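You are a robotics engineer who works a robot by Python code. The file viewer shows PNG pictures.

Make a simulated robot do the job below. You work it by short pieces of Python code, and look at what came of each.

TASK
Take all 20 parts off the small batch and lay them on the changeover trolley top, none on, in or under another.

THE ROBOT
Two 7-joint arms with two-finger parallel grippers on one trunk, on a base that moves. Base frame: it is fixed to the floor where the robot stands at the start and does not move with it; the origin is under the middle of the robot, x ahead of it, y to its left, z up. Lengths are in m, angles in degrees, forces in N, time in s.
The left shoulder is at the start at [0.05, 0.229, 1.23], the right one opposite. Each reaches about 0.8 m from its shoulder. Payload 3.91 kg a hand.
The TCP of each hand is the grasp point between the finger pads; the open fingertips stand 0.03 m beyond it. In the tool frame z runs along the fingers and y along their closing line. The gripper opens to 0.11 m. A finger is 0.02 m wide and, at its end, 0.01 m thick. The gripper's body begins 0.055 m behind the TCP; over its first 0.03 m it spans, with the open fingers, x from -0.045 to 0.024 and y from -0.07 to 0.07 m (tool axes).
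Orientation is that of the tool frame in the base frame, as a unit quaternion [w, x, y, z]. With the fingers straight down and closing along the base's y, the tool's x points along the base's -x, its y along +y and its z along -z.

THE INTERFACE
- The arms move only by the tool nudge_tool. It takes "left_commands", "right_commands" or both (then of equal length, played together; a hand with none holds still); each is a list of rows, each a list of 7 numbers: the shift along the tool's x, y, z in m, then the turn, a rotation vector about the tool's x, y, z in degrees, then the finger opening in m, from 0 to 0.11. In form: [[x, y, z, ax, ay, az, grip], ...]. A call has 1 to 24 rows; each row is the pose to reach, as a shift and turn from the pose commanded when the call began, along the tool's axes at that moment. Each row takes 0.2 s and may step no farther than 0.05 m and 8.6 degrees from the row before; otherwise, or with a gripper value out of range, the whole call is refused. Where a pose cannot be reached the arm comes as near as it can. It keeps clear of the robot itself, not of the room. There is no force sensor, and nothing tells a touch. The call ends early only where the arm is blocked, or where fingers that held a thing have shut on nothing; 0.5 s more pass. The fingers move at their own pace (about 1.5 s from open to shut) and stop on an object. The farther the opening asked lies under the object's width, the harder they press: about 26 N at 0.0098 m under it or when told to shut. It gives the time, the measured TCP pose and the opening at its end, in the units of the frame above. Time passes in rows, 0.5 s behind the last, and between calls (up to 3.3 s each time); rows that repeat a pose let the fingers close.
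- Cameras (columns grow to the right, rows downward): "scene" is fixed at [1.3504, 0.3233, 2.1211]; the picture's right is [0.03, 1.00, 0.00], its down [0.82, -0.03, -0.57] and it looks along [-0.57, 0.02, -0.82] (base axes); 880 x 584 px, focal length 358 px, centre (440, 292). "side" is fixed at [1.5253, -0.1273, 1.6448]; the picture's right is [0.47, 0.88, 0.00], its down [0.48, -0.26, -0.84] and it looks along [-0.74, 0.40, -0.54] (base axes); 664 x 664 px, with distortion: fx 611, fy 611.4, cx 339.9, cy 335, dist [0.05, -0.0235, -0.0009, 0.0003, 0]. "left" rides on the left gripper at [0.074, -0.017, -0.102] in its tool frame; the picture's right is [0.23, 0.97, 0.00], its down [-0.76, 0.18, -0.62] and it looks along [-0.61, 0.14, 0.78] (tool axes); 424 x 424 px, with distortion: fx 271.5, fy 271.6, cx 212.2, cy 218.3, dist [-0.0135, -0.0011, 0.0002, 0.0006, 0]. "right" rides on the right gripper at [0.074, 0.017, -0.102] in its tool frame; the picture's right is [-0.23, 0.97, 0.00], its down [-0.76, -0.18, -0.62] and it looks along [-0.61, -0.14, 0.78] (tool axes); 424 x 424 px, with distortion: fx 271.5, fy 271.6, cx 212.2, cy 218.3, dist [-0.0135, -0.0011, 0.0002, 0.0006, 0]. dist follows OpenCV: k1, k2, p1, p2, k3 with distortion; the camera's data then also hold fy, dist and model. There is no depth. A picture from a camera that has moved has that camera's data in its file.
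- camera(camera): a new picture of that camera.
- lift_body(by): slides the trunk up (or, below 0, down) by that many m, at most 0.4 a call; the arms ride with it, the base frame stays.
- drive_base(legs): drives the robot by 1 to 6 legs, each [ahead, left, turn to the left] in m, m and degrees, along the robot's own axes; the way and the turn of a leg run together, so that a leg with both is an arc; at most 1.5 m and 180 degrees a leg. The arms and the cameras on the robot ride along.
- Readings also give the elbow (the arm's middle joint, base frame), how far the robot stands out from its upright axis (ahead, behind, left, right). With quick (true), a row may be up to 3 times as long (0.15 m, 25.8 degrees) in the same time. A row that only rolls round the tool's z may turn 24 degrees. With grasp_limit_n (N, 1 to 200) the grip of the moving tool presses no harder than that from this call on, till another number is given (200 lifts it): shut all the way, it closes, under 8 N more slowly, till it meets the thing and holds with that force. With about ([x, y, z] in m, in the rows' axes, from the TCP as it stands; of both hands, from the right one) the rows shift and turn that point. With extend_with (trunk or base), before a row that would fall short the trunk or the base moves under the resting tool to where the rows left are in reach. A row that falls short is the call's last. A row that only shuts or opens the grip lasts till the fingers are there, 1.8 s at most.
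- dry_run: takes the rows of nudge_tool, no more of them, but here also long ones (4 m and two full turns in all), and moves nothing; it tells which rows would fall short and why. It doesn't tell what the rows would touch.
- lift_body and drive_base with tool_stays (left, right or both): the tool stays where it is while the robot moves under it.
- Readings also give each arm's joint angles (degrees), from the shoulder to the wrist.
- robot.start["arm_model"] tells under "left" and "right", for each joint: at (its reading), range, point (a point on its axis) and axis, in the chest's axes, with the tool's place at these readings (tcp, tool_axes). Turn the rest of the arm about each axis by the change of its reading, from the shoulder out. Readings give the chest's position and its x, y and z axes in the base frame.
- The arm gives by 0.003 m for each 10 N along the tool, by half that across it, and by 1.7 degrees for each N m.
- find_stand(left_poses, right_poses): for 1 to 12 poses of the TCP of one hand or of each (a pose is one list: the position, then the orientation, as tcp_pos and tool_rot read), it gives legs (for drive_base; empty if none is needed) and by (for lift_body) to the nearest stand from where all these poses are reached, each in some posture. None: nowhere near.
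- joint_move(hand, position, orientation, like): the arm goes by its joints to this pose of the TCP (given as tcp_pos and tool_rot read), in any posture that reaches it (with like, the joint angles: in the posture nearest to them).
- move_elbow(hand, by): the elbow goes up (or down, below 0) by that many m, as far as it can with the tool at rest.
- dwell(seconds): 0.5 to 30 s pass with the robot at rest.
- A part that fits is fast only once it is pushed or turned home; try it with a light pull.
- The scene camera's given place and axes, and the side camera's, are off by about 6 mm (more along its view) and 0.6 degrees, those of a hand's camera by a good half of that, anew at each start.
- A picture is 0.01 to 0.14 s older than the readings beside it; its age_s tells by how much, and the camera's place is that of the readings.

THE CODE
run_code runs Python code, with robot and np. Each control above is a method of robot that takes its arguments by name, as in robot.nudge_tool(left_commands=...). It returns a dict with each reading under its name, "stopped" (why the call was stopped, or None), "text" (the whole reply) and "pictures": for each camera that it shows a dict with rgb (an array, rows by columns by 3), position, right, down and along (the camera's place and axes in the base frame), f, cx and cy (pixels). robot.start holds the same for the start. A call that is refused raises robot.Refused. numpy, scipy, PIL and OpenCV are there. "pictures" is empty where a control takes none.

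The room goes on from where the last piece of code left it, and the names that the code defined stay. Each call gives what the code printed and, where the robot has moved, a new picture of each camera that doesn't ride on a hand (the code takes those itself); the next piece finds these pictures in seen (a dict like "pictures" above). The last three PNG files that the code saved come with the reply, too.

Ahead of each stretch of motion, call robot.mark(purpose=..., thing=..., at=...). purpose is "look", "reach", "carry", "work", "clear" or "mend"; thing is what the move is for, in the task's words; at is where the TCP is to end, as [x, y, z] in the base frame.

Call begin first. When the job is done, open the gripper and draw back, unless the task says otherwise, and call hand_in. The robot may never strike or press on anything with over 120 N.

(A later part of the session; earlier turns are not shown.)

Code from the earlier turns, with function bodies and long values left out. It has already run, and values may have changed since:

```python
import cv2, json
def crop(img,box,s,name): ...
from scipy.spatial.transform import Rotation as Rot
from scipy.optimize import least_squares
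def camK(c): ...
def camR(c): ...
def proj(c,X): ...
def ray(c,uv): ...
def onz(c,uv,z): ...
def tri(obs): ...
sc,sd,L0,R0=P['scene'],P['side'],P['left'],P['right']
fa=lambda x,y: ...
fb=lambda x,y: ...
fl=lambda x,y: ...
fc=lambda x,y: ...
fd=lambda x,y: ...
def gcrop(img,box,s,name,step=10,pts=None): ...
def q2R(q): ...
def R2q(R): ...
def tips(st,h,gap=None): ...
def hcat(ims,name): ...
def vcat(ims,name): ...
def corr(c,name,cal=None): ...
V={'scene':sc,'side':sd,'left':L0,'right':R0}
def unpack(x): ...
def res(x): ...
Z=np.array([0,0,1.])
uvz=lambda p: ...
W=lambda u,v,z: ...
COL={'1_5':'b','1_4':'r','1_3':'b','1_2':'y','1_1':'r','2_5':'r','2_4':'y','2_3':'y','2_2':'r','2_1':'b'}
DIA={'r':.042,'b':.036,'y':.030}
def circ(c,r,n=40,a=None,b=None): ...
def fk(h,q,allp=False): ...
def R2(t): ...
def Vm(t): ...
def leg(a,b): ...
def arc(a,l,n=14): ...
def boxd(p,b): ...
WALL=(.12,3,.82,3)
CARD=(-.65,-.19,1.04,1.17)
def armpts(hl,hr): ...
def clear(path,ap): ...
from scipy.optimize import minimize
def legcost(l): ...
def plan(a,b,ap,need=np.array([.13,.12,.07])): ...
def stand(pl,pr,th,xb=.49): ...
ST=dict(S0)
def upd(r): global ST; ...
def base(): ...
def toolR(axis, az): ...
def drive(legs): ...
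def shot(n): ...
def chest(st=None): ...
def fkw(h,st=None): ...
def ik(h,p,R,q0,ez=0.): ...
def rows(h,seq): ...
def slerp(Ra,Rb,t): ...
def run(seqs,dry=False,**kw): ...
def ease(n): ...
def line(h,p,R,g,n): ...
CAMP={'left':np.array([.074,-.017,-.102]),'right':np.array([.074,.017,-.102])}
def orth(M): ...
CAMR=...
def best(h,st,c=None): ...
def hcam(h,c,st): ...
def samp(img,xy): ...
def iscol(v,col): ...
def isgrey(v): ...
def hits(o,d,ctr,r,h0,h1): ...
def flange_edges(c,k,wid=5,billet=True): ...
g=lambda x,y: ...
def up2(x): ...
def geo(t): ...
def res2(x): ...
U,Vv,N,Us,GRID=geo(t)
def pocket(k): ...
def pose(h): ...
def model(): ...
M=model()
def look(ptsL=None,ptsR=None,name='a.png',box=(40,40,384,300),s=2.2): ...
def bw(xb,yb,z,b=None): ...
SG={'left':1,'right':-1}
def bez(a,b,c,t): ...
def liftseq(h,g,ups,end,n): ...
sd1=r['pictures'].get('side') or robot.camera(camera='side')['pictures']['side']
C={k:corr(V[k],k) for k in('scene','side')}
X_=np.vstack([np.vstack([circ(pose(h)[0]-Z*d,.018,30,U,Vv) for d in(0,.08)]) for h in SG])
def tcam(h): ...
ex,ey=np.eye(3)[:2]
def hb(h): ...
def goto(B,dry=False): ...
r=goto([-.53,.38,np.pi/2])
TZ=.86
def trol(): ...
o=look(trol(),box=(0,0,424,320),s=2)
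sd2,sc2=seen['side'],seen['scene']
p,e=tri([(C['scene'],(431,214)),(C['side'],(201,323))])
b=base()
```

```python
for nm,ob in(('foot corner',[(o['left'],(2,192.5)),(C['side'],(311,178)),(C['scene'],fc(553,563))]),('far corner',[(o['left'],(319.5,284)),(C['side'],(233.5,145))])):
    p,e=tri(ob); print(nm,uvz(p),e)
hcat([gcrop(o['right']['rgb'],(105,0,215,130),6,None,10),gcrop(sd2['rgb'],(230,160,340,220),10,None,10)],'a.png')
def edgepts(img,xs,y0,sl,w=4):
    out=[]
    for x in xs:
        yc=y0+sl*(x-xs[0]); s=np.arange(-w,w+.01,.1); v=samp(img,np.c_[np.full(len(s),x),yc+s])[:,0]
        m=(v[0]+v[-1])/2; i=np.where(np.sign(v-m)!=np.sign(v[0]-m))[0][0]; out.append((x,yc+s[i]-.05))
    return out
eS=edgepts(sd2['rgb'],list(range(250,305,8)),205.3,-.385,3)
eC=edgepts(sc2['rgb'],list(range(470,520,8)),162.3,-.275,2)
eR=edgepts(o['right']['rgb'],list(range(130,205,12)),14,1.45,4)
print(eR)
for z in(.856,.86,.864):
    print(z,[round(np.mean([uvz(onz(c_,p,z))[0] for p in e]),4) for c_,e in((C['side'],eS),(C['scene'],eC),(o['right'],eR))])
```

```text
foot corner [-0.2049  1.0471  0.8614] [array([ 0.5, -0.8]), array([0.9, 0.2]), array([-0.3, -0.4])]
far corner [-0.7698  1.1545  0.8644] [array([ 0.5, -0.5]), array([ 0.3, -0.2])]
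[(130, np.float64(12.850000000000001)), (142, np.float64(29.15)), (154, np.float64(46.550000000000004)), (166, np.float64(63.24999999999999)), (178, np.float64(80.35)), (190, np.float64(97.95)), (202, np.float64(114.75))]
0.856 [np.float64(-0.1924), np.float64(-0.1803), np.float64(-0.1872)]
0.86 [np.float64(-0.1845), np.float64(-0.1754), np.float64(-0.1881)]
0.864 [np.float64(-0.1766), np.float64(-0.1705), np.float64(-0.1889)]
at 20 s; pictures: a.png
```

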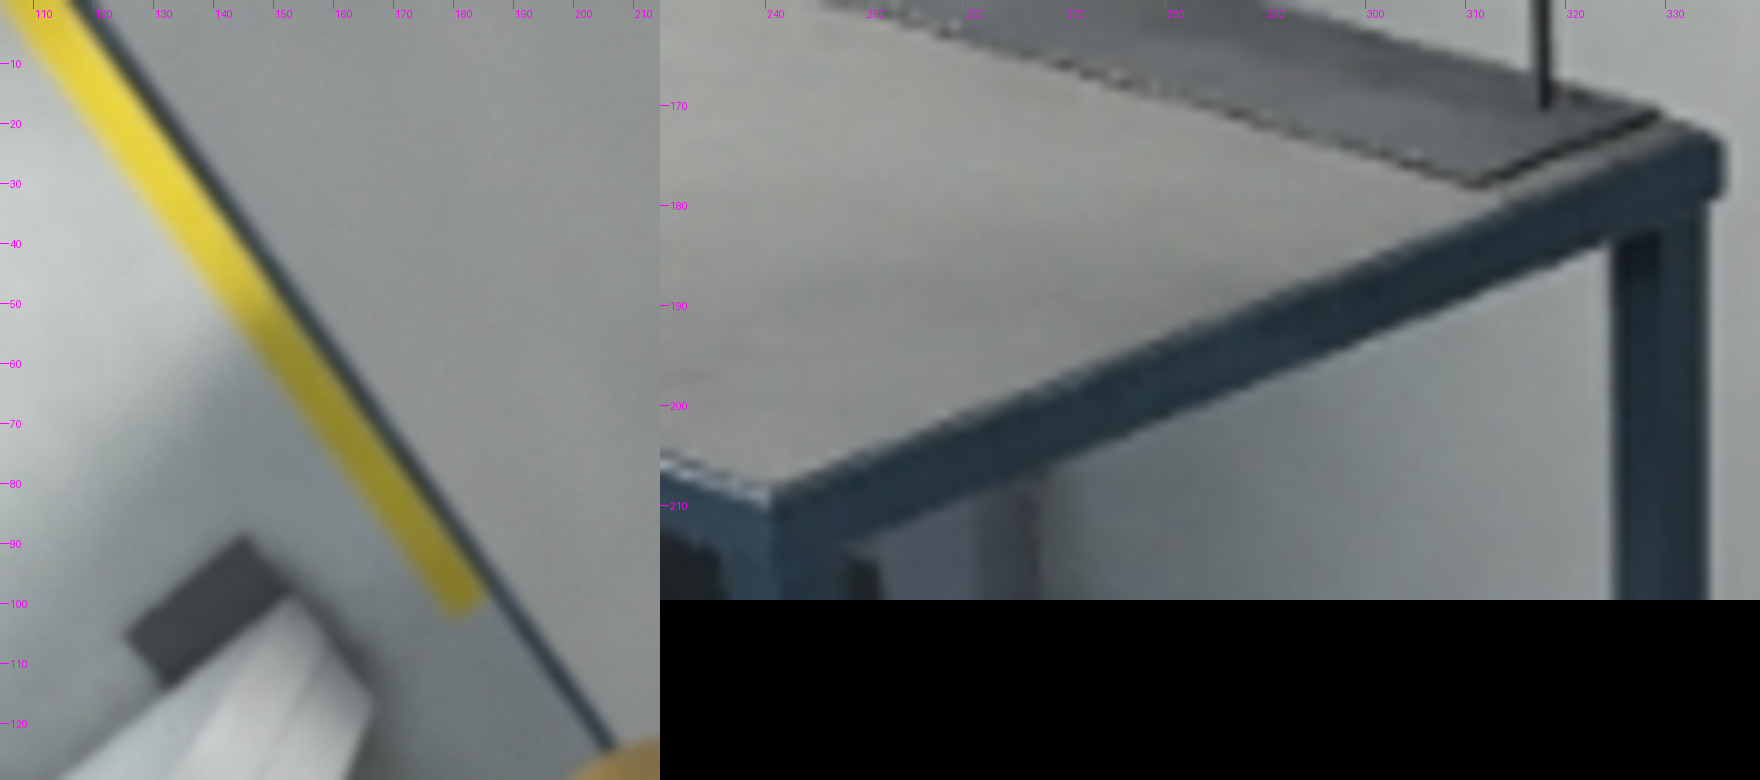

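```python
ROWV={'a':.90,'b':.835,'c':.77,'d':.70}
def slot(s,z): return W(-.716+(.053 if s[0] in 'bd' else 0)+(int(s[1])-1)*.106,ROWV[s[0]],z)
def polyres(Ps,fr):
    Ps=np.array(Ps); d=np.r_[0,np.cumsum(np.linalg.norm(np.diff(Ps,axis=0),axis=1))]
    return np.stack([np.interp(np.array(fr)*d[-1],d,Ps[:,i]) for i in range(3)],1),d[-1]
def approach(tgs,axis,hs,gs,step=.045):
    # tgs: hand -> (pos,R); curve into the axis at height hs[0], then the heights hs[1:]
    cur={}
    for h,(p,R) in tgs.items():
        p0,Ra=pose(h); a=p+axis*hs[0]; m=a+axis*max((p0-a)@axis,0)*.8
        cur[h]=([bez(p0,m,a,t_) for t_ in np.linspace(0,1,40)],Ra)
    Lm=max(polyres(c_[0],[1])[1] for c_ in cur.values())
    Am=max(np.degrees(Rot.from_matrix(cur[h][1].T@tgs[h][1]).magnitude()) for h in tgs)
    n=int(np.ceil(max(Lm/step,Am/7.5)+.45)); fr=(np.arange(1,n+1)-.45)/(n-.45)
    out={}
    for h,(p,R) in tgs.items():
        Q,_=polyres(cur[h][0],fr)
        out[h]=[(q_,slerp(cur[h][1],R,t_),gs[h]) for q_,t_ in zip(Q,fr)]+[(p+axis*d,R,gs[h]) for d in hs[1:]]
    return out
hd=np.degrees(base()[2])
tg={'left':(slot('a3',.9405),toolR(Z,hd+10)),'right':(slot('a5',.9405),toolR(Z,hd-10))}
robot.mark(purpose='carry',thing='brass billets of the small batch',at=tg['left'][0].tolist())
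r=run(approach(tg,Z,[.04,.014,.004,0],{'left':.024,'right':.024}))
print(r['text'])
o=look(np.vstack([circ(slot(s,.859),.018,30,U,Vv) for s in('a3','a5')]))
```

```text
left err mm [ 0.5 -0.6  3. ] deg 0.2 gap 0.035 [76.4, 32.4, -86.6, 81.0, -100.9, 84.4, -121.0] 2.3s
  right err mm [-0.4 -0.5  2.1] deg 0.1 gap 0.0353 [80.5, 7.0, -92.2, 54.5, -95.8, 81.7, -122.0] 2.3s
time: 22.3
left_tcp_pos: [-0.8045, 0.6441, 0.9437]
left_tool_rot: [0.002, 0.823, -0.569, -0.001]
left_finger_gap: 0.035
left_joint angles: [76.4, 32.4, -86.6, 81.0, -100.9, 84.4, -121.0]
left_elbow: [-0.9767, 0.3963, 1.1689]
right_tcp_pos: [-0.6087, 0.7238, 0.9425]
right_tool_rot: [-0.001, 0.71, -0.704, 0.0]
right_finger_gap: 0.0353
right_joint angles: [80.5, 7.0, -92.2, 54.5, -95.8, 81.7, -122.0]
right_elbow: [-0.3648, 0.5523, 1.1784]
left joints allow a turn about the tool's z of: [50.0, -300.0]
right joints allow a turn about the tool's z of: [290.0, -50.0]
trunk travel left (down, up): [-0.449, 0.054]
robot x, y, heading: [-0.5459, 0.1542, 100.6]
stands out: [0.617, 0.295, 0.443, 0.311]
chest position: [-0.5445, 0.1574, 1.2297]
chest axes: [[-0.1814, 0.9834, -0.0006], [-0.9834, -0.1814, 0.0], [-0.0001, 0.0005, 1.0]]
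at 22 s; pictures: scene, side, a.png
```

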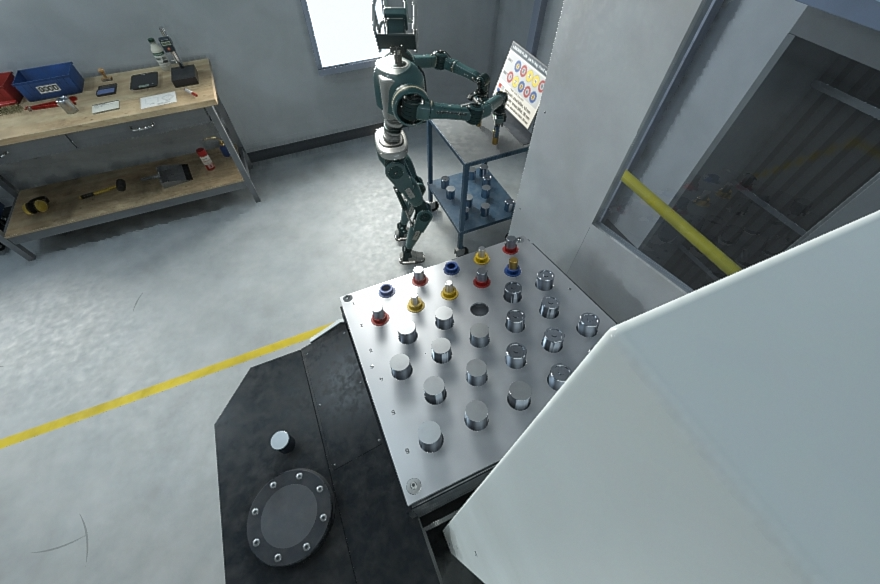

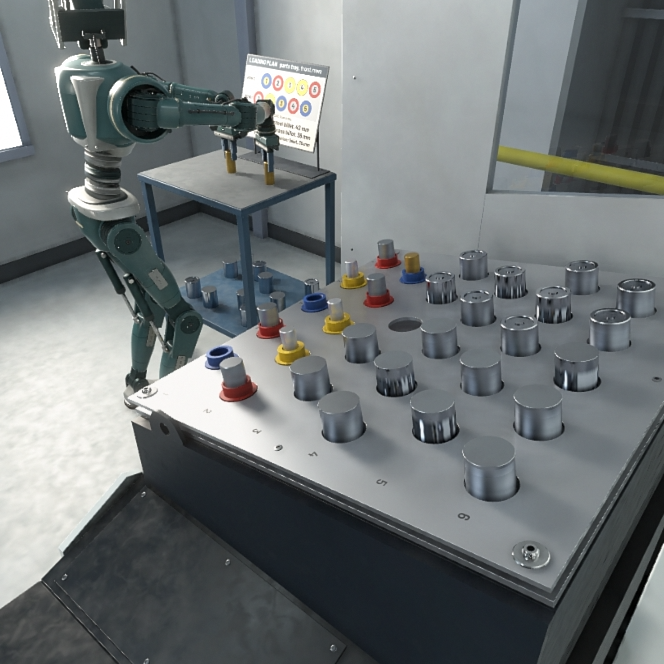

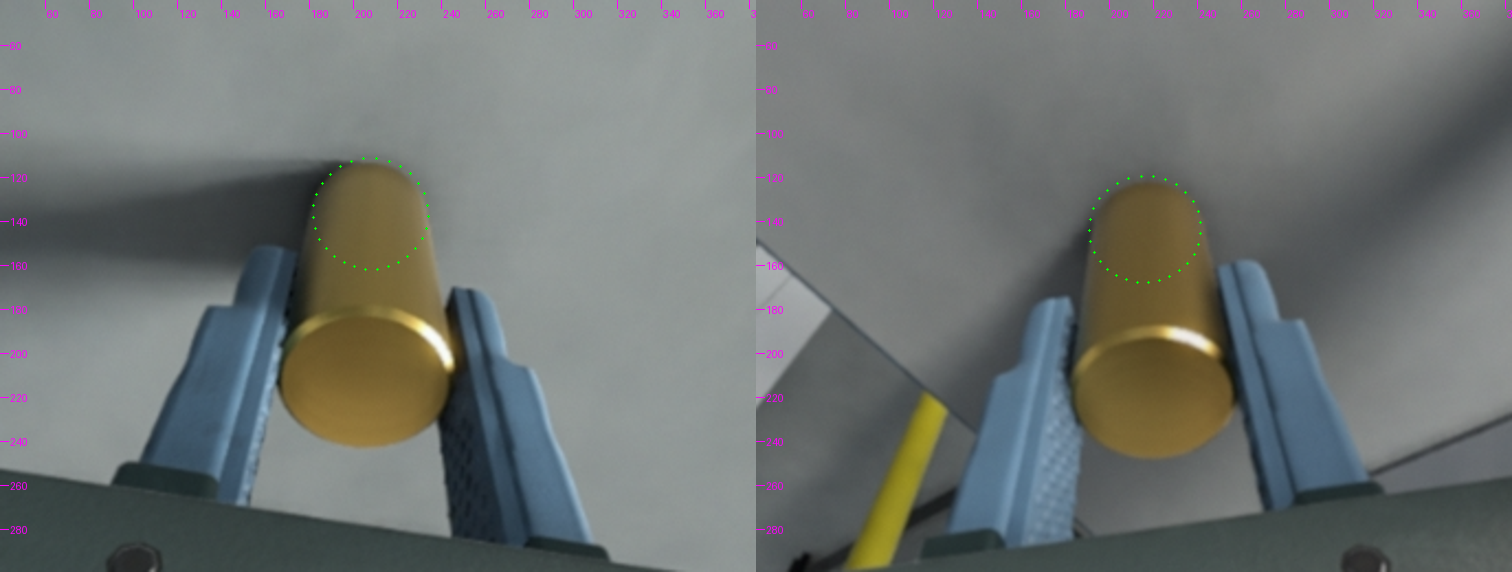

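```python
TROL=(-.78,-.175,.645,1.16); MACH=(.43,3,-1,1)
def clear(path,ap):
    w=t=m=9
    for p in path:
        q=ap[:,:2]@R2(p[2]).T+p[:2]; b=p[None,:2]
        w=min(w,(boxd(q,WALL)-ap[:,2]).min()); m=min(m,(boxd(q,CARD)-ap[:,2]).min()); t=min(t,boxd(b,TROL)[0]-.285,boxd(b,MACH)[0]-.285)
    return np.array([w,t,m])
plan.__defaults__=(np.array([.11,.11,.07]),)
APC=armpts(np.array([.47,.135]),np.array([.47,-.135]))
def reach(b,h,p,axis):
    w=uvz(p+axis*.19); d=R2(b[2]).T@(w[:2]-b[:2])-[.05,.229*SG[h]]; L=np.hypot(np.linalg.norm(d),w[2]-1.23)
    return L,np.degrees(np.arctan2(d[1]*SG[h],d[0])+np.arccos(min(L/.611,1)))
def choose(b0,tgs,axis,other,Lmax=.56):
    def f(b):
        c_=clear([b],APC); pen=max(.055-c_[1],0)*50+max(.11-c_[1],0)*2+max(.15-c_[0],0)*20
        for h,p in tgs.items():
            L,j2=reach(b,h,p,axis); pen+=max(L-Lmax,0)*30+max(8-j2,0)*.05
        return pen+legcost(leg(b,other))+max(.11-clear(arc(b,leg(b,other)),APC)[0],0)*1.5
    b0=np.array(b0,float)
    b=minimize(f,b0,method='Nelder-Mead',options=dict(xatol=1e-3,fatol=1e-4,initial_simplex=b0+np.vstack([np.zeros(3),np.diag([.04,.04,.1])]))).x
    print('stand',np.round(b[:2],3),round(np.degrees(b[2]),1),[np.round(reach(b,h,p,axis),2).tolist() for h,p in tgs.items()],clear([b],APC))
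    return b
def standA(pr,z=.0606):
    tgs={h:GRID[k]+N*z for h,k in zip(SG,pr)}; vc=np.mean([p@Vv for p in tgs.values()])
    return choose([.04,vc-.1,.2],tgs,N,np.array([-.45,.25,np.pi/2]),.545)
def standB(sl,z=.942):
    tgs={h:slot(k,z) for h,k in zip(SG,sl)}; uc=np.mean([p@U for p in tgs.values()])
    return choose([uc,.28,np.pi/2],tgs,Z,np.array([.02,.05,.3]),.568 if sl[0][0] in 'ab' else .55)
def leave(g_open,g_next,A):
    # open, rise, and come back to the carrying place, already leaned for the tray
    b=base(); Rz=Rot.from_rotvec(Z*(b[2]-A[2])).as_matrix(); out={}
    for h in SG:
        p0,Ra=pose(h); p0=p0.copy(); Rb=Rz@toolR(N,np.degrees(A[2])+10*SG[h]); end=bw(.48,.135*SG[h],1.085)
        s_=[(p0,Ra,g_open[h])]+[(p0+Z*d,Ra,g_open[h]) for d in(.018,.052)]
        a=s_[-1][0]; m=a+Z*(end[2]-a[2])*.6
        out[h]=(s_,[bez(a,m,end,t_) for t_ in np.linspace(0,1,30)],Ra,Rb)
    n=max(2,int(np.ceil(max(polyres(v[1],[1])[1] for v in out.values())/.046))); fr=np.arange(1,n+1)/n
    return {h:v[0]+[(q_,slerp(v[2],v[3],t_),g_next[h]) for q_,t_ in zip(polyres(v[1],fr)[0],fr)] for h,v in out.items()}
JOBS=[(('1_4','2_5'),('a2','a4')),(('1_2','2_4'),('a1','b3')),(('1_1','2_2'),('b1','b4')),(('2_1','2_3'),('b2','b5'))]
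STANDS=[]; prev=base()
for pr,sl in JOBS:
    A,B=standA(pr),standB(sl); STANDS.append((A,B))
    for a_,b_ in((prev,A),(A,B)):
        ls,c_=plan(a_,b_,APC); print('   ',[np.round([l[0],l[1],np.degrees(l[2])],2).tolist() for l in ls],c_)
    prev=B
sq=leave({h:.056 for h in SG},{h:.064 for h in SG},STANDS[0][0])
robot.mark(purpose='clear',thing='brass billets on the trolley top',at=sq['left'][-1][0].tolist())
r=run(sq)
o=look(np.vstack([circ(slot(s,z),.018,30,U,Vv) for s in('a3','a5') for z in(.86,.943)]),box=(0,40,424,300),s=2)
```

```text
stand [-0.015 -0.071] 14.5 [[0.52, 8.02], [0.54, 25.21]] [0.3543 0.1595 0.676 ]
stand [-0.507  0.304] 89.8 [[0.57, 8.78], [0.57, 9.08]] [0.2337 0.0558 0.1754]
    [[-0.09, -0.29, -32.04], [0.08, -0.29, -31.97]] [0.1349 0.0108 0.1133]
    [[-0.01, 0.67, 75.32]] [0.121  0.0558 0.1661]
stand [0.035 0.032] 30.9 [[0.54, 8.76], [0.45, 53.31]] [0.2146 0.1102 0.5099]
stand [-0.563  0.276] 85.2 [[0.57, 19.17], [0.55, 8.0]] [0.2991 0.0839 0.1944]
    [[-0.06, -0.3, -29.56], [0.09, -0.29, -29.38]] [0.1505 0.0558 0.1754]
    [[-0.11, 0.66, 54.3]] [0.1117 0.0814 0.1842]
stand [0.063 0.095] 31.5 [[0.54, 17.37], [0.54, 13.91]] [0.15   0.0818 0.4682]
stand [-0.412  0.238] 92.9 [[0.57, 20.81], [0.57, 8.0]] [0.219  0.1225 0.2362]
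    [[0.01, -0.33, -26.82], [0.16, -0.29, -26.88]] [0.1219 0.0818 0.1928]
    [[-0.11, 0.22, 30.66], [0.02, 0.25, 30.73]] [0.1203 0.0818 0.2362]
stand [0.043 0.168] 5.4 [[0.54, 26.84], [0.54, 8.79]] [0.1531 0.1015 0.5905]
stand [-0.313  0.238] 92.3 [[0.57, 21.5], [0.57, 8.0]] [0.1851 0.1221 0.2371]
    [[0.06, -0.33, -63.08], [0.16, -0.01, -24.44]] [0.11   0.1015 0.217 ]
    [[-0.15, 0.01, 27.71], [-0.0, 0.25, 59.21]] [0.11   0.1015 0.2288]
  left err mm [-1.9  0.1 -1.5] deg 0.3 gap 0.0645 [87.4, 39.1, -79.3, 105.1, -98.3, 92.1, -104.6] 2.4s
  right err mm [-0.7 -0.9 -0.3] deg 0.2 gap 0.0643 [94.5, 36.0, -88.1, 103.6, -96.2, 91.8, -102.9] 2.4s
at 25 s; pictures: scene, side, a.png
```

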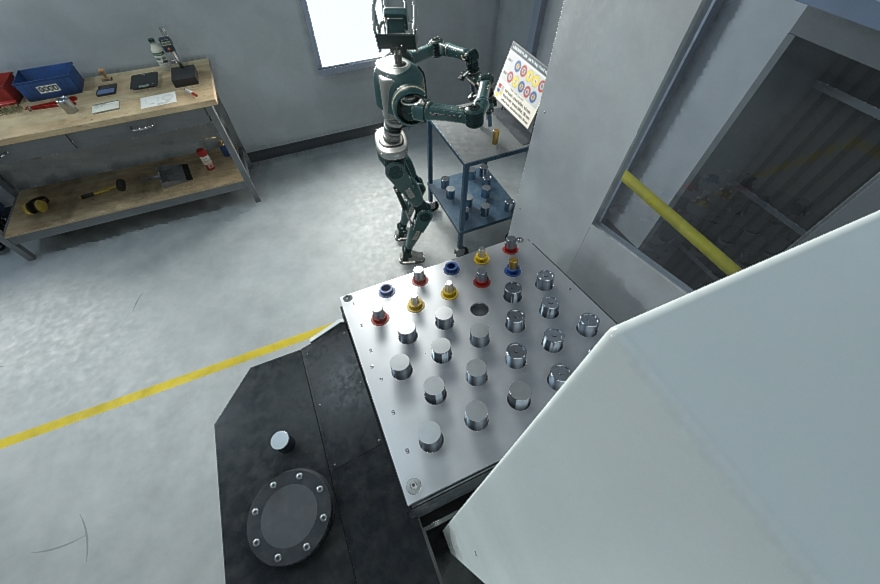

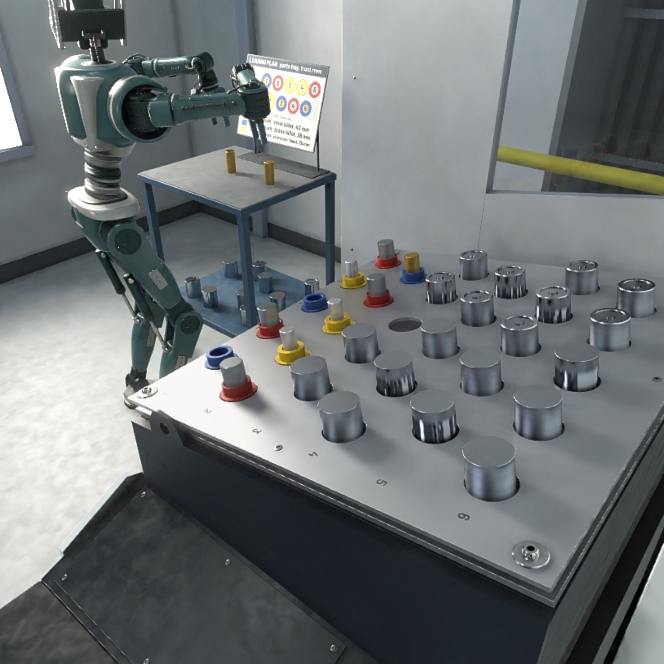

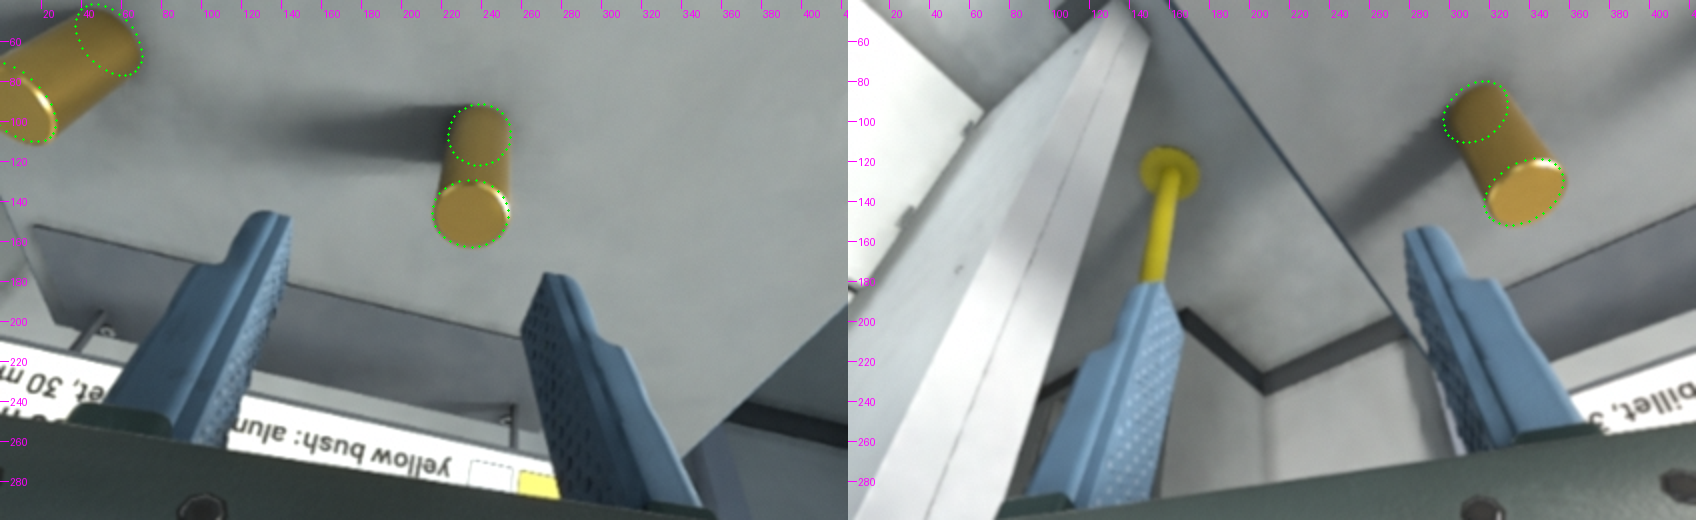

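```python
def goto(B,dry=False):
    ap=armpts(hb('left'),hb('right')); b0=base(); B=np.array(B)
    ls,c_=plan(b0,B,ap)
    if len(ls)>1:
        l=leg(b0,B); c1=clear(arc(b0,l,30),ap)
        if c1[0]>.10 and c1[1]>.05 and c1[2]>.07: ls,c_=[l],c1
    print('legs',[np.round([l[0],l[1],np.degrees(l[2])],2).tolist() for l in ls],'clear',c_)
    assert (c_>np.minimum([.08,.045,.06],clear([b0],ap)-.006)).all()
    if dry: return
    r=drive(ls)
    if r.get('stopped'): raise RuntimeError(r['text'])
    return r
HASB={k:True for k in GRID}; HASB['1_3']=HASB['1_5']=False
HASS={k:True for k in GRID}
def pcam(h):
    c_=dict(shot(h)); p,R=pose(h); c_['position']=p+R@CAMP[h]; c_['right'],c_['down'],c_['along']=CAMR[h]@R.T; return corr(c_,h)
def offsets(c_):
    out={}
    for k in GRID:
        if not HASS[k]: continue
        e=flange_edges(c_,k,6,HASB[k])
        if len(e)<20: continue
        K,d=camK(c_); u=cv2.undistortPoints(np.array([e]),K,d).reshape(-1,2); d=np.c_[u,np.ones(len(u))]@camR(c_); o_=c_['position']
        def f(x):
            rr=[]
            for hh in(0,.002):
                ct=GRID[k]+N*hh+Us*x[0]+Vv*x[1]; rr.append(np.linalg.norm(o_+d*(((ct-o_)@N)/(d@N))[:,None]-ct,axis=1))
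            return (np.minimum(*rr)-.0352)*2000
        out[k]=np.round(least_squares(f,[0,0],loss='soft_l1',x_scale=.001).x*1000,1).tolist()
    return out
def check():
    of={h:offsets(pcam(h)) for h in SG}; print('bush offsets mm',of); return of
def model():
    return np.vstack([circ(pocket(k),DIA[COL[k]]/2) for k in GRID if HASB[k]]+[np.vstack([circ(p+N*.025,.027),circ(p+N*.001,.035)]) for k,p in GRID.items() if HASS[k]]+[np.zeros((1,3))])
pr,sl=JOBS[0]; A,B=STANDS[0]
robot.mark(purpose='reach',thing='steel billets of the small batch',at=pocket(pr[0]).tolist())
goto(A); of=check(); o=look(model(),box=(0,40,424,300),s=2)
```

```text
legs [[-0.09, -0.29, -32.04], [0.08, -0.29, -31.97]] clear [0.1268 0.0105 0.1034]
drive 6.1s -> [-0.0077 -0.0724] 14.9
bush offsets mm {'left': {'1_4': [0.3, -0.7], '1_3': [0.5, -0.9], '2_2': [0.9, -0.6]}, 'right': {'1_5': [1.0, -0.1], '1_4': [1.4, -0.1], '2_5': [1.5, -0.4]}}
at 31 s; pictures: scene, side, a.png
```

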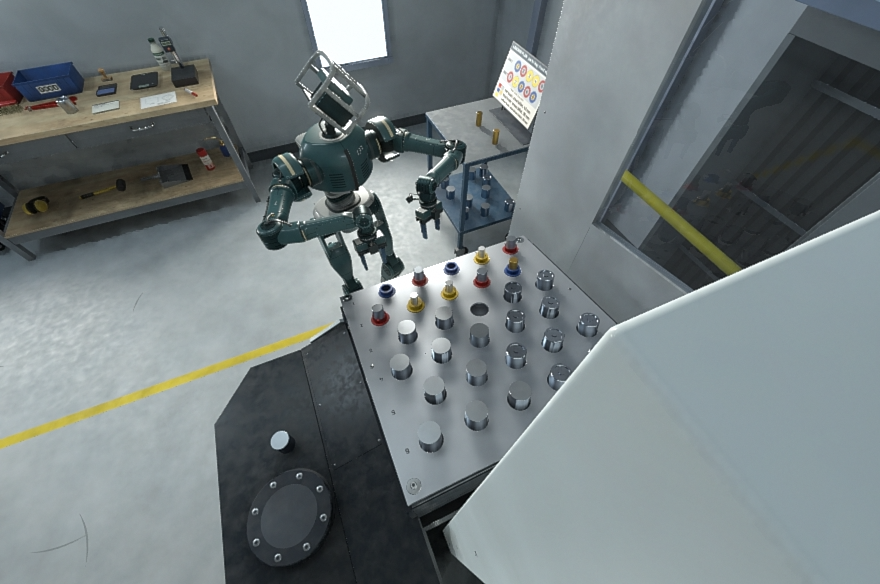

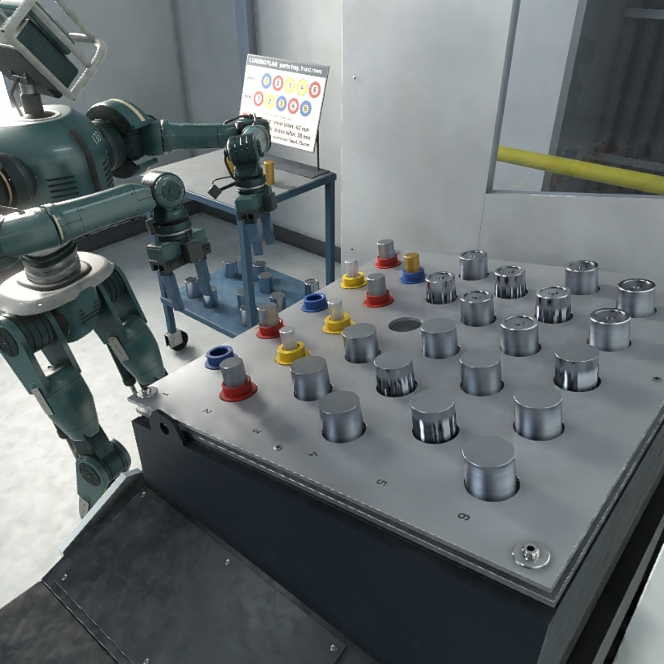

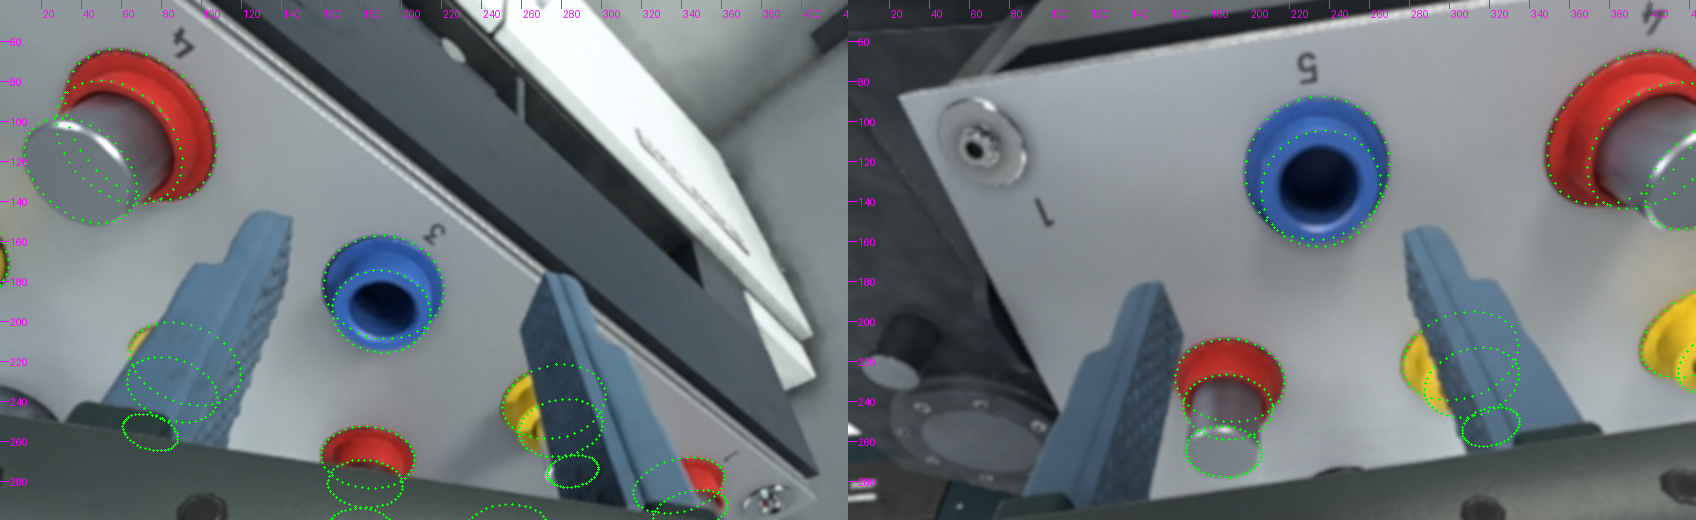

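```python
def liftout(gs,ups,zend=1.11):
    out={}; hd=np.degrees(base()[2])
    for h in gs:
        p0,Ra=pose(h); Rb=toolR(Z,hd+10*SG[h]); end=bw(.48,.13*SG[h],zend)
        s_=[(p0+N*d,Ra,gs[h]) for d in ups]; a=s_[-1][0]; m=a+N*max(0,(end[2]-a[2])*.9)
        out[h]=(s_,[bez(a,m,end,t_) for t_ in np.linspace(0,1,30)],Ra,Rb)
    n=max(2,int(np.ceil(max(polyres(v[1],[1])[1] for v in out.values())/.042))); fr=np.arange(1,n+1)/n
    return {h:v[0]+[(q_,slerp(v[2],v[3],t_),gs[h]) for q_,t_ in zip(polyres(v[1],fr)[0],fr)] for h,v in out.items()}
def pick_billets(pr,of):
    hd=np.degrees(base()[2]); tg={}; go={}; gc={}
    for h,k in zip(SG,pr):
        d=np.median(list(of[h].values()),axis=0)/1000 if of[h] else np.zeros(2); assert np.abs(d).max()<.004
        tg[h]=(pocket(k)+.6*(Us*d[0]+Vv*d[1])+Us*.0004,toolR(N,hd+10*SG[h])); go[h]=DIA[COL[k]]+.022; gc[h]=DIA[COL[k]]-.013
    sq=approach(tg,N,[.052,.024,.007,0],go)
    for h in SG: sq[h].append((*tg[h],gc[h]))
    run(sq)
    for h,k in zip(SG,pr): assert abs(ST[h+'_finger_gap']-DIA[COL[k]]+.0008)<.002
    robot.mark(purpose='carry',thing='billets of the small batch',at=slot(sl[0],.943).tolist())
    run(liftout(gc,[.008,.025,.048,.076]))
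    for k in pr: HASB[k]=False
    return gc
def heldview(rad,ds,name='b.png'):
    s_=robot.camera(camera='side')['pictures']['side']
    X_=np.vstack([np.vstack([circ(pose(h)[0]-Z*d,r_,24,U,Vv) for d in ds]) for h,r_ in zip(SG,rad)])
    gcrop(s_['rgb'],(130,190,450,410),4,name,20,proj(C['side'],X_))
gc=pick_billets(pr,of)
check(); o=look(model()); heldview([DIA[COL[k]]/2 for k in pr],(0,.083))
```

```text
left err mm [-0.6 -0.1 -0.3] deg 0.1 gap 0.0418 [80.8, 11.5, -86.5, 71.8, -107.0, 81.0, -108.8] 2.6s
  right err mm [-0.5 -0.3 -0.4] deg 0.1 gap 0.0416 [86.5, 30.2, -90.1, 64.4, -100.3, 79.8, -134.8] 2.6s
  left err mm [ 2.3 -1.4 -0.2] deg 0.3 gap 0.0417 [90.7, 31.8, -78.0, 92.9, -88.5, 102.1, -108.9] 2.2s
  right err mm [ 2.4 -0.3 -1.5] deg 0.4 gap 0.0416 [96.0, 32.6, -85.3, 92.9, -84.6, 98.0, -109.0] 2.2s
bush offsets mm {'left': {'1_4': [0.1, -0.3]}, 'right': {'1_4': [0.4, -0.8]}}
at 36 s; pictures: scene, side, a.png, b.png
```

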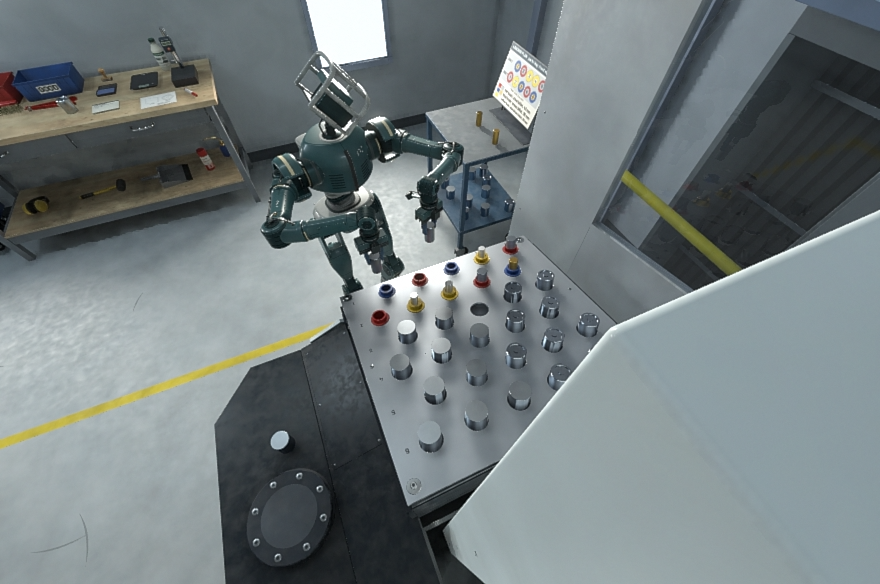

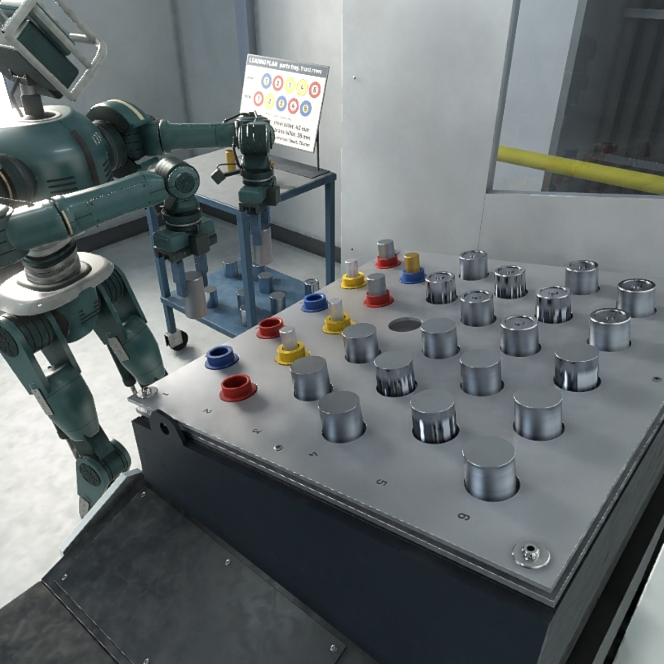

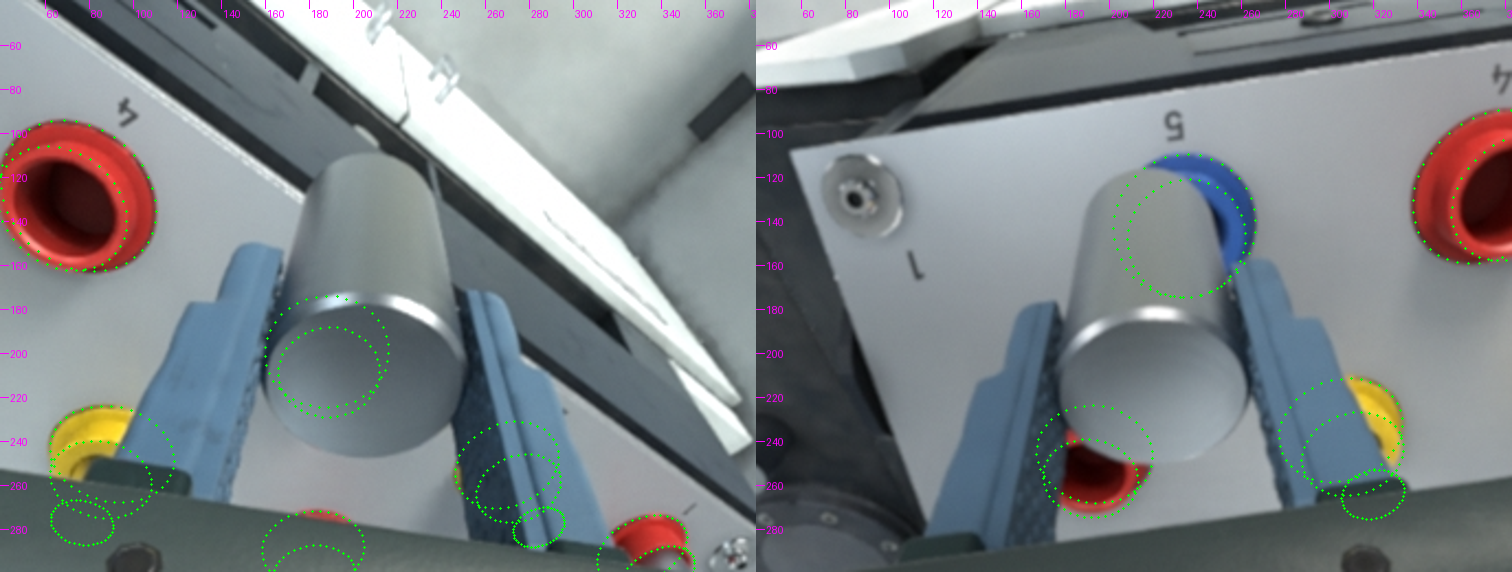

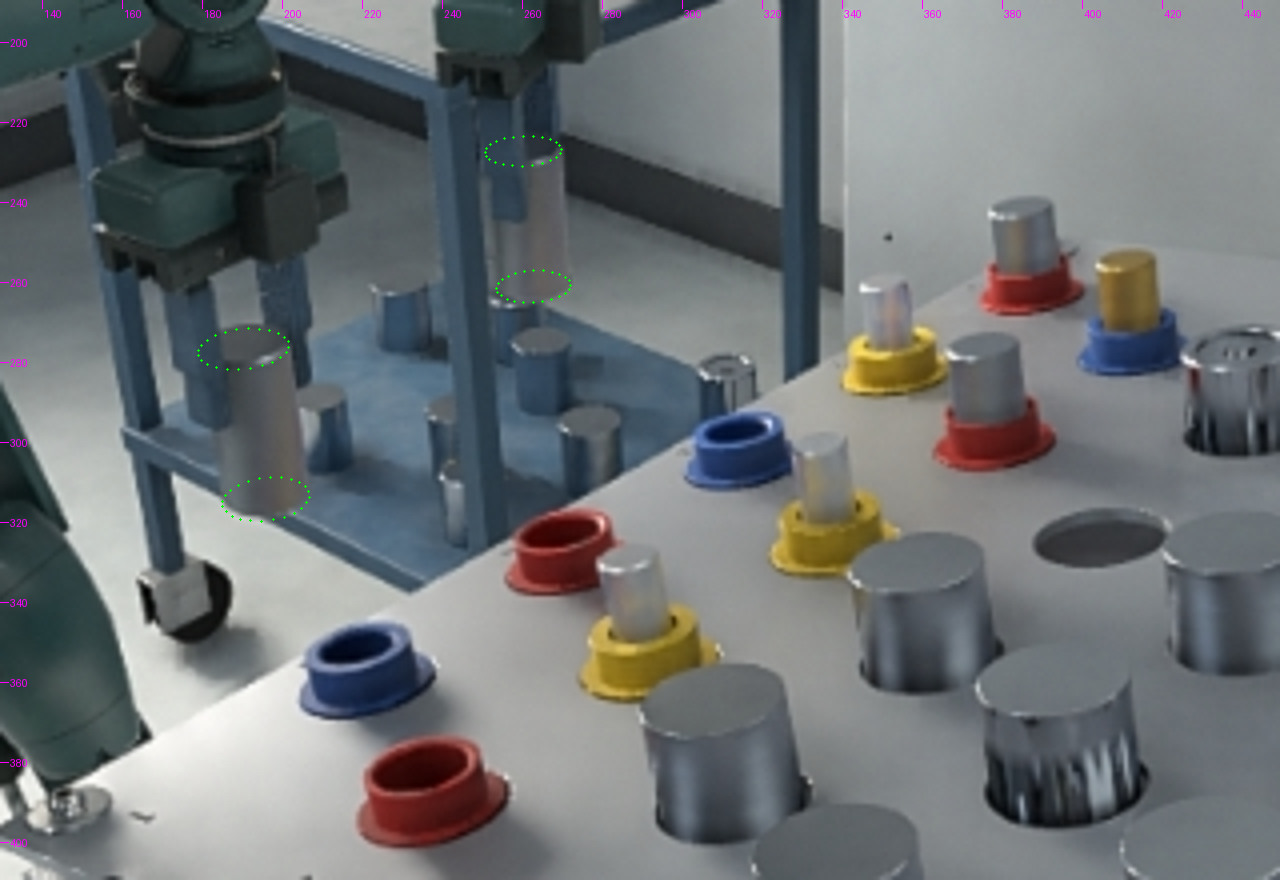

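```python
PLACED={'a3':('billet','b'),'a5':('billet','b')}
def tmodel():
    X_=[]
    for s,(kind,c_) in PLACED.items():
        if kind=='billet': X_+=[circ(slot(s,z),DIA[c_]/2,24,U,Vv) for z in(.86,.943)]
        else: X_+=[circ(slot(s,.86+SPIG),.035,30,U,Vv),circ(slot(s,.885+SPIG),.027,24,U,Vv)]
    return np.vstack(X_)
def set_billets(pr,sl,gc):
    hd=np.degrees(base()[2]); zt={'r':.9403,'b':.9405,'y':.9413}
    tg={h:(slot(s,zt[COL[k]]),toolR(Z,hd+10*SG[h])) for h,k,s in zip(SG,pr,sl)}
    for h,k in zip(SG,pr): assert abs(ST[h+'_finger_gap']-DIA[COL[k]]+.0008)<.002
    run(approach(tg,Z,[.085,.042,.014,.004,0],gc))
    zs=[pose(h)[0][2] for h in SG]; print('z',zs); assert all(.939<z<.9455 for z in zs)
    for k,s in zip(pr,sl): PLACED[s]=('billet',COL[k])
def release(go,gn,A,what):
    sq=leave(dict(zip(SG,go)),dict(zip(SG,gn)),A)
    robot.mark(purpose='clear',thing=what+' on the trolley top',at=sq['left'][-1][0].tolist())
    run(sq)
dia=lambda pr,e:[DIA[COL[k]]+e for k in pr]
goto(B); set_billets(pr,sl,gc); o=look(tmodel(),name='b.png')
release(dia(pr,.02),dia(JOBS[1][0],.022),STANDS[1][0],'steel billets')
o=look(tmodel(),box=(0,20,424,300),s=2)
```

```text
legs [[-0.01, 0.67, 74.91]] clear [0.1093 0.0558 0.1555]
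drive 6.6s -> [-0.5179  0.311 ] 89.8
  left err mm [-0.6  0.5  2.9] deg 0.1 gap 0.0417 [78.3, 12.5, -86.3, 53.5, -100.0, 84.1, -128.7] 1.9s
  right err mm [-1.5  0.9  2.1] deg 0.3 gap 0.0416 [80.7, 15.3, -91.8, 55.1, -95.1, 81.4, -130.0] 1.9s
z [np.float64(0.9432101124015733), np.float64(0.9423687634336357)]
  left err mm [-0.7 -1.6 -3.2] deg 0.3 gap 0.0517 [86.7, 40.1, -78.4, 104.8, -96.3, 90.4, -105.5] 2.7s
  right err mm [ 1.9 -0.7 -2. ] deg 0.2 gap 0.0516 [95.2, 34.2, -89.1, 102.0, -95.9, 94.3, -103.1] 2.7s
at 47 s; pictures: scene, side, b.png, a.png
```

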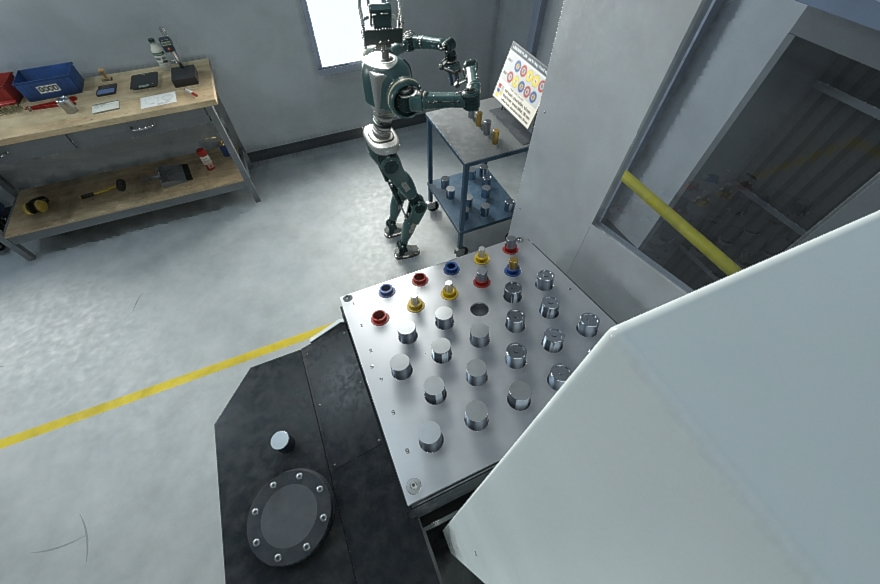

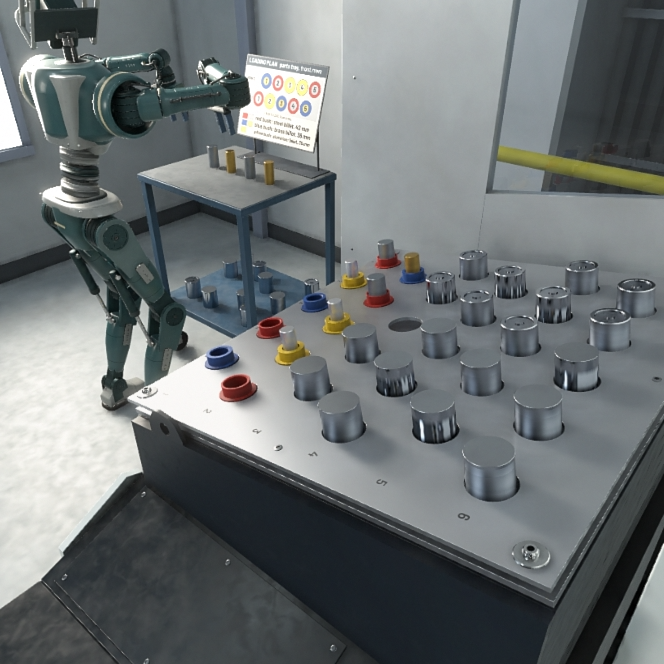

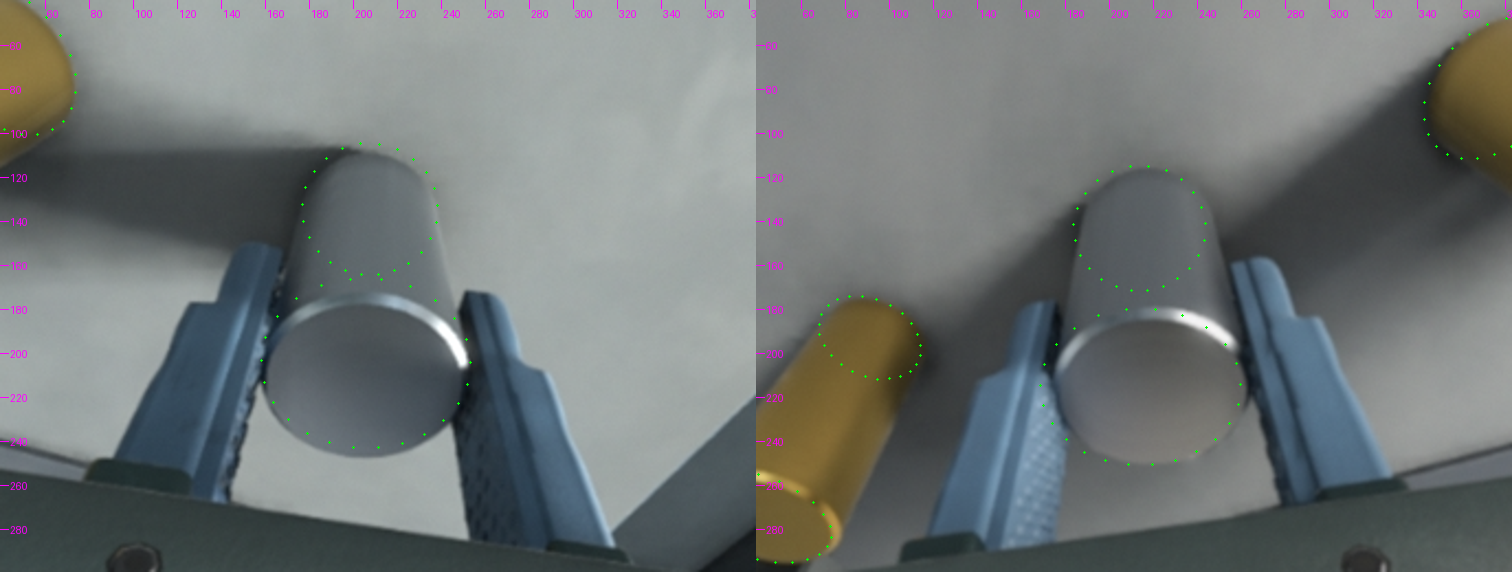

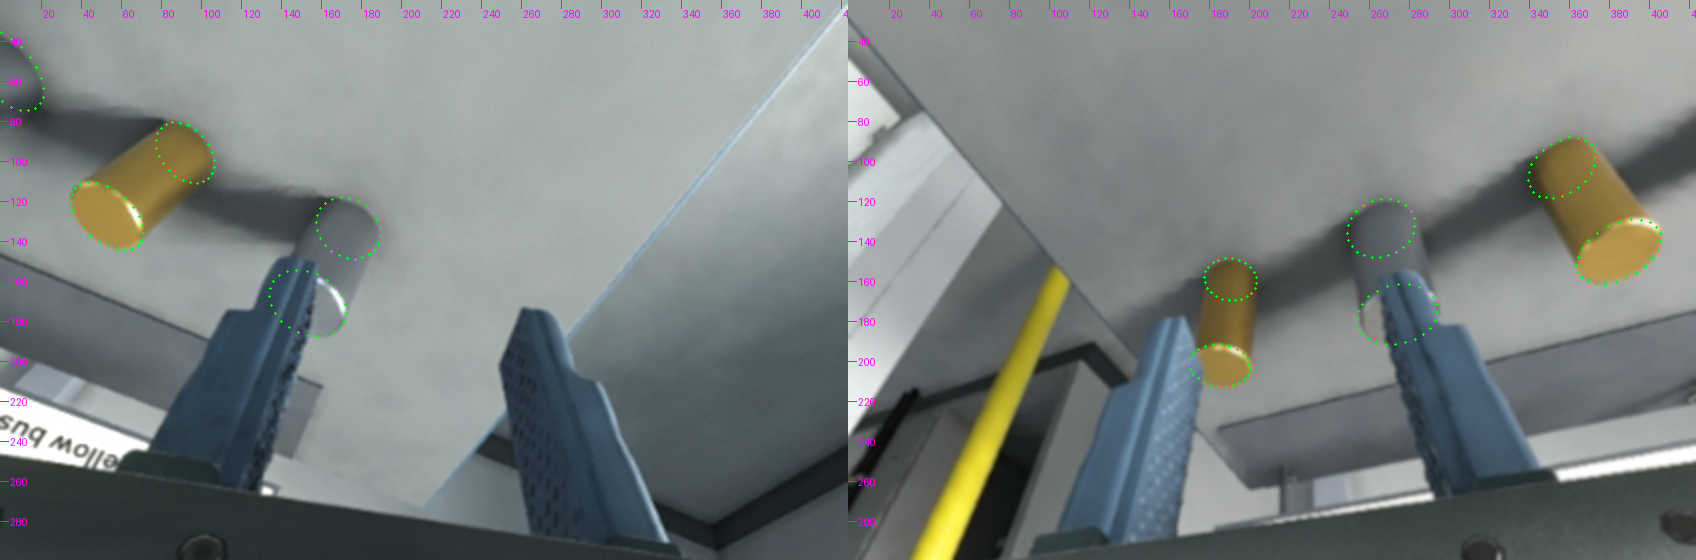

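```python
def goto(B,dry=False):
    ap=armpts(hb('left'),hb('right')); b0=base(); B=np.array(B); c0=clear([b0],ap)
    ls,c_=plan(b0,B,ap)
    if len(ls)>1:
        l=leg(b0,B); c1=clear(arc(b0,l,30),ap)
        if c1[0]>.09 and c1[1]>min(.05,c0[1]-.003) and c1[2]>.07: ls,c_=[l],c1
    print('legs',[np.round([l[0],l[1],np.degrees(l[2])],2).tolist() for l in ls],'clear',c_)
    assert (c_>np.minimum([.08,.045,.06],c0-.006)).all()
    if dry: return
    r=drive(ls)
    if r.get('stopped'): raise RuntimeError(r['text'])
    return r
pr,sl=JOBS[1]; A,B=STANDS[1]
robot.mark(purpose='reach',thing='aluminium billets of the small batch',at=pocket(pr[0]).tolist())
goto(A); of=check(); o=look(model(),box=(0,40,424,300),s=2,name='c.png')
gc=pick_billets(pr,of)
check(); o=look(model()); heldview([DIA[COL[k]]/2 for k in pr],(0,.083))
```

```text
legs [[-0.06, -0.31, -29.55], [0.09, -0.3, -29.38]] clear [0.1409 0.0492 0.1601]
drive 6.2s -> [0.0323 0.032 ] 30.9
bush offsets mm {'left': {'1_2': [-0.3, -0.7], '1_1': [-0.6, -0.5]}, 'right': {'1_4': [-1.0, 0.4], '1_3': [-0.8, -0.5], '2_4': [-1.3, 0.6], '2_3': [-0.9, -0.0]}}
  left err mm [-0.1 -0.4  1. ] deg 0.1 gap 0.0295 [80.8, 11.3, -84.3, 60.3, -103.2, 78.4, -120.4] 3.0s
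  right err mm [1.6 0.6 1.5] deg 0.1 gap 0.0296 [86.4, 55.7, -90.6, 92.1, -102.2, 82.3, -133.0] 3.0s
  left err mm [-0.  -0.3  1.3] deg 0.2 gap 0.0295 [90.4, 32.0, -77.6, 92.9, -88.8, 102.6, -108.9] 2.3s
  right err mm [-0.9  0.8  0.9] deg 0.5 gap 0.0296 [96.3, 32.3, -85.7, 92.9, -84.4, 97.8, -108.7] 2.3s
bush offsets mm {'left': {'1_2': [-0.3, -0.2]}, 'right': {'1_4': [0.6, 0.6], '1_3': [0.6, 0.4], '1_2': [1.3, 1.6], '2_4': [1.0, 0.5]}}
at 58 s; pictures: scene, side, c.png, a.png, b.png
```

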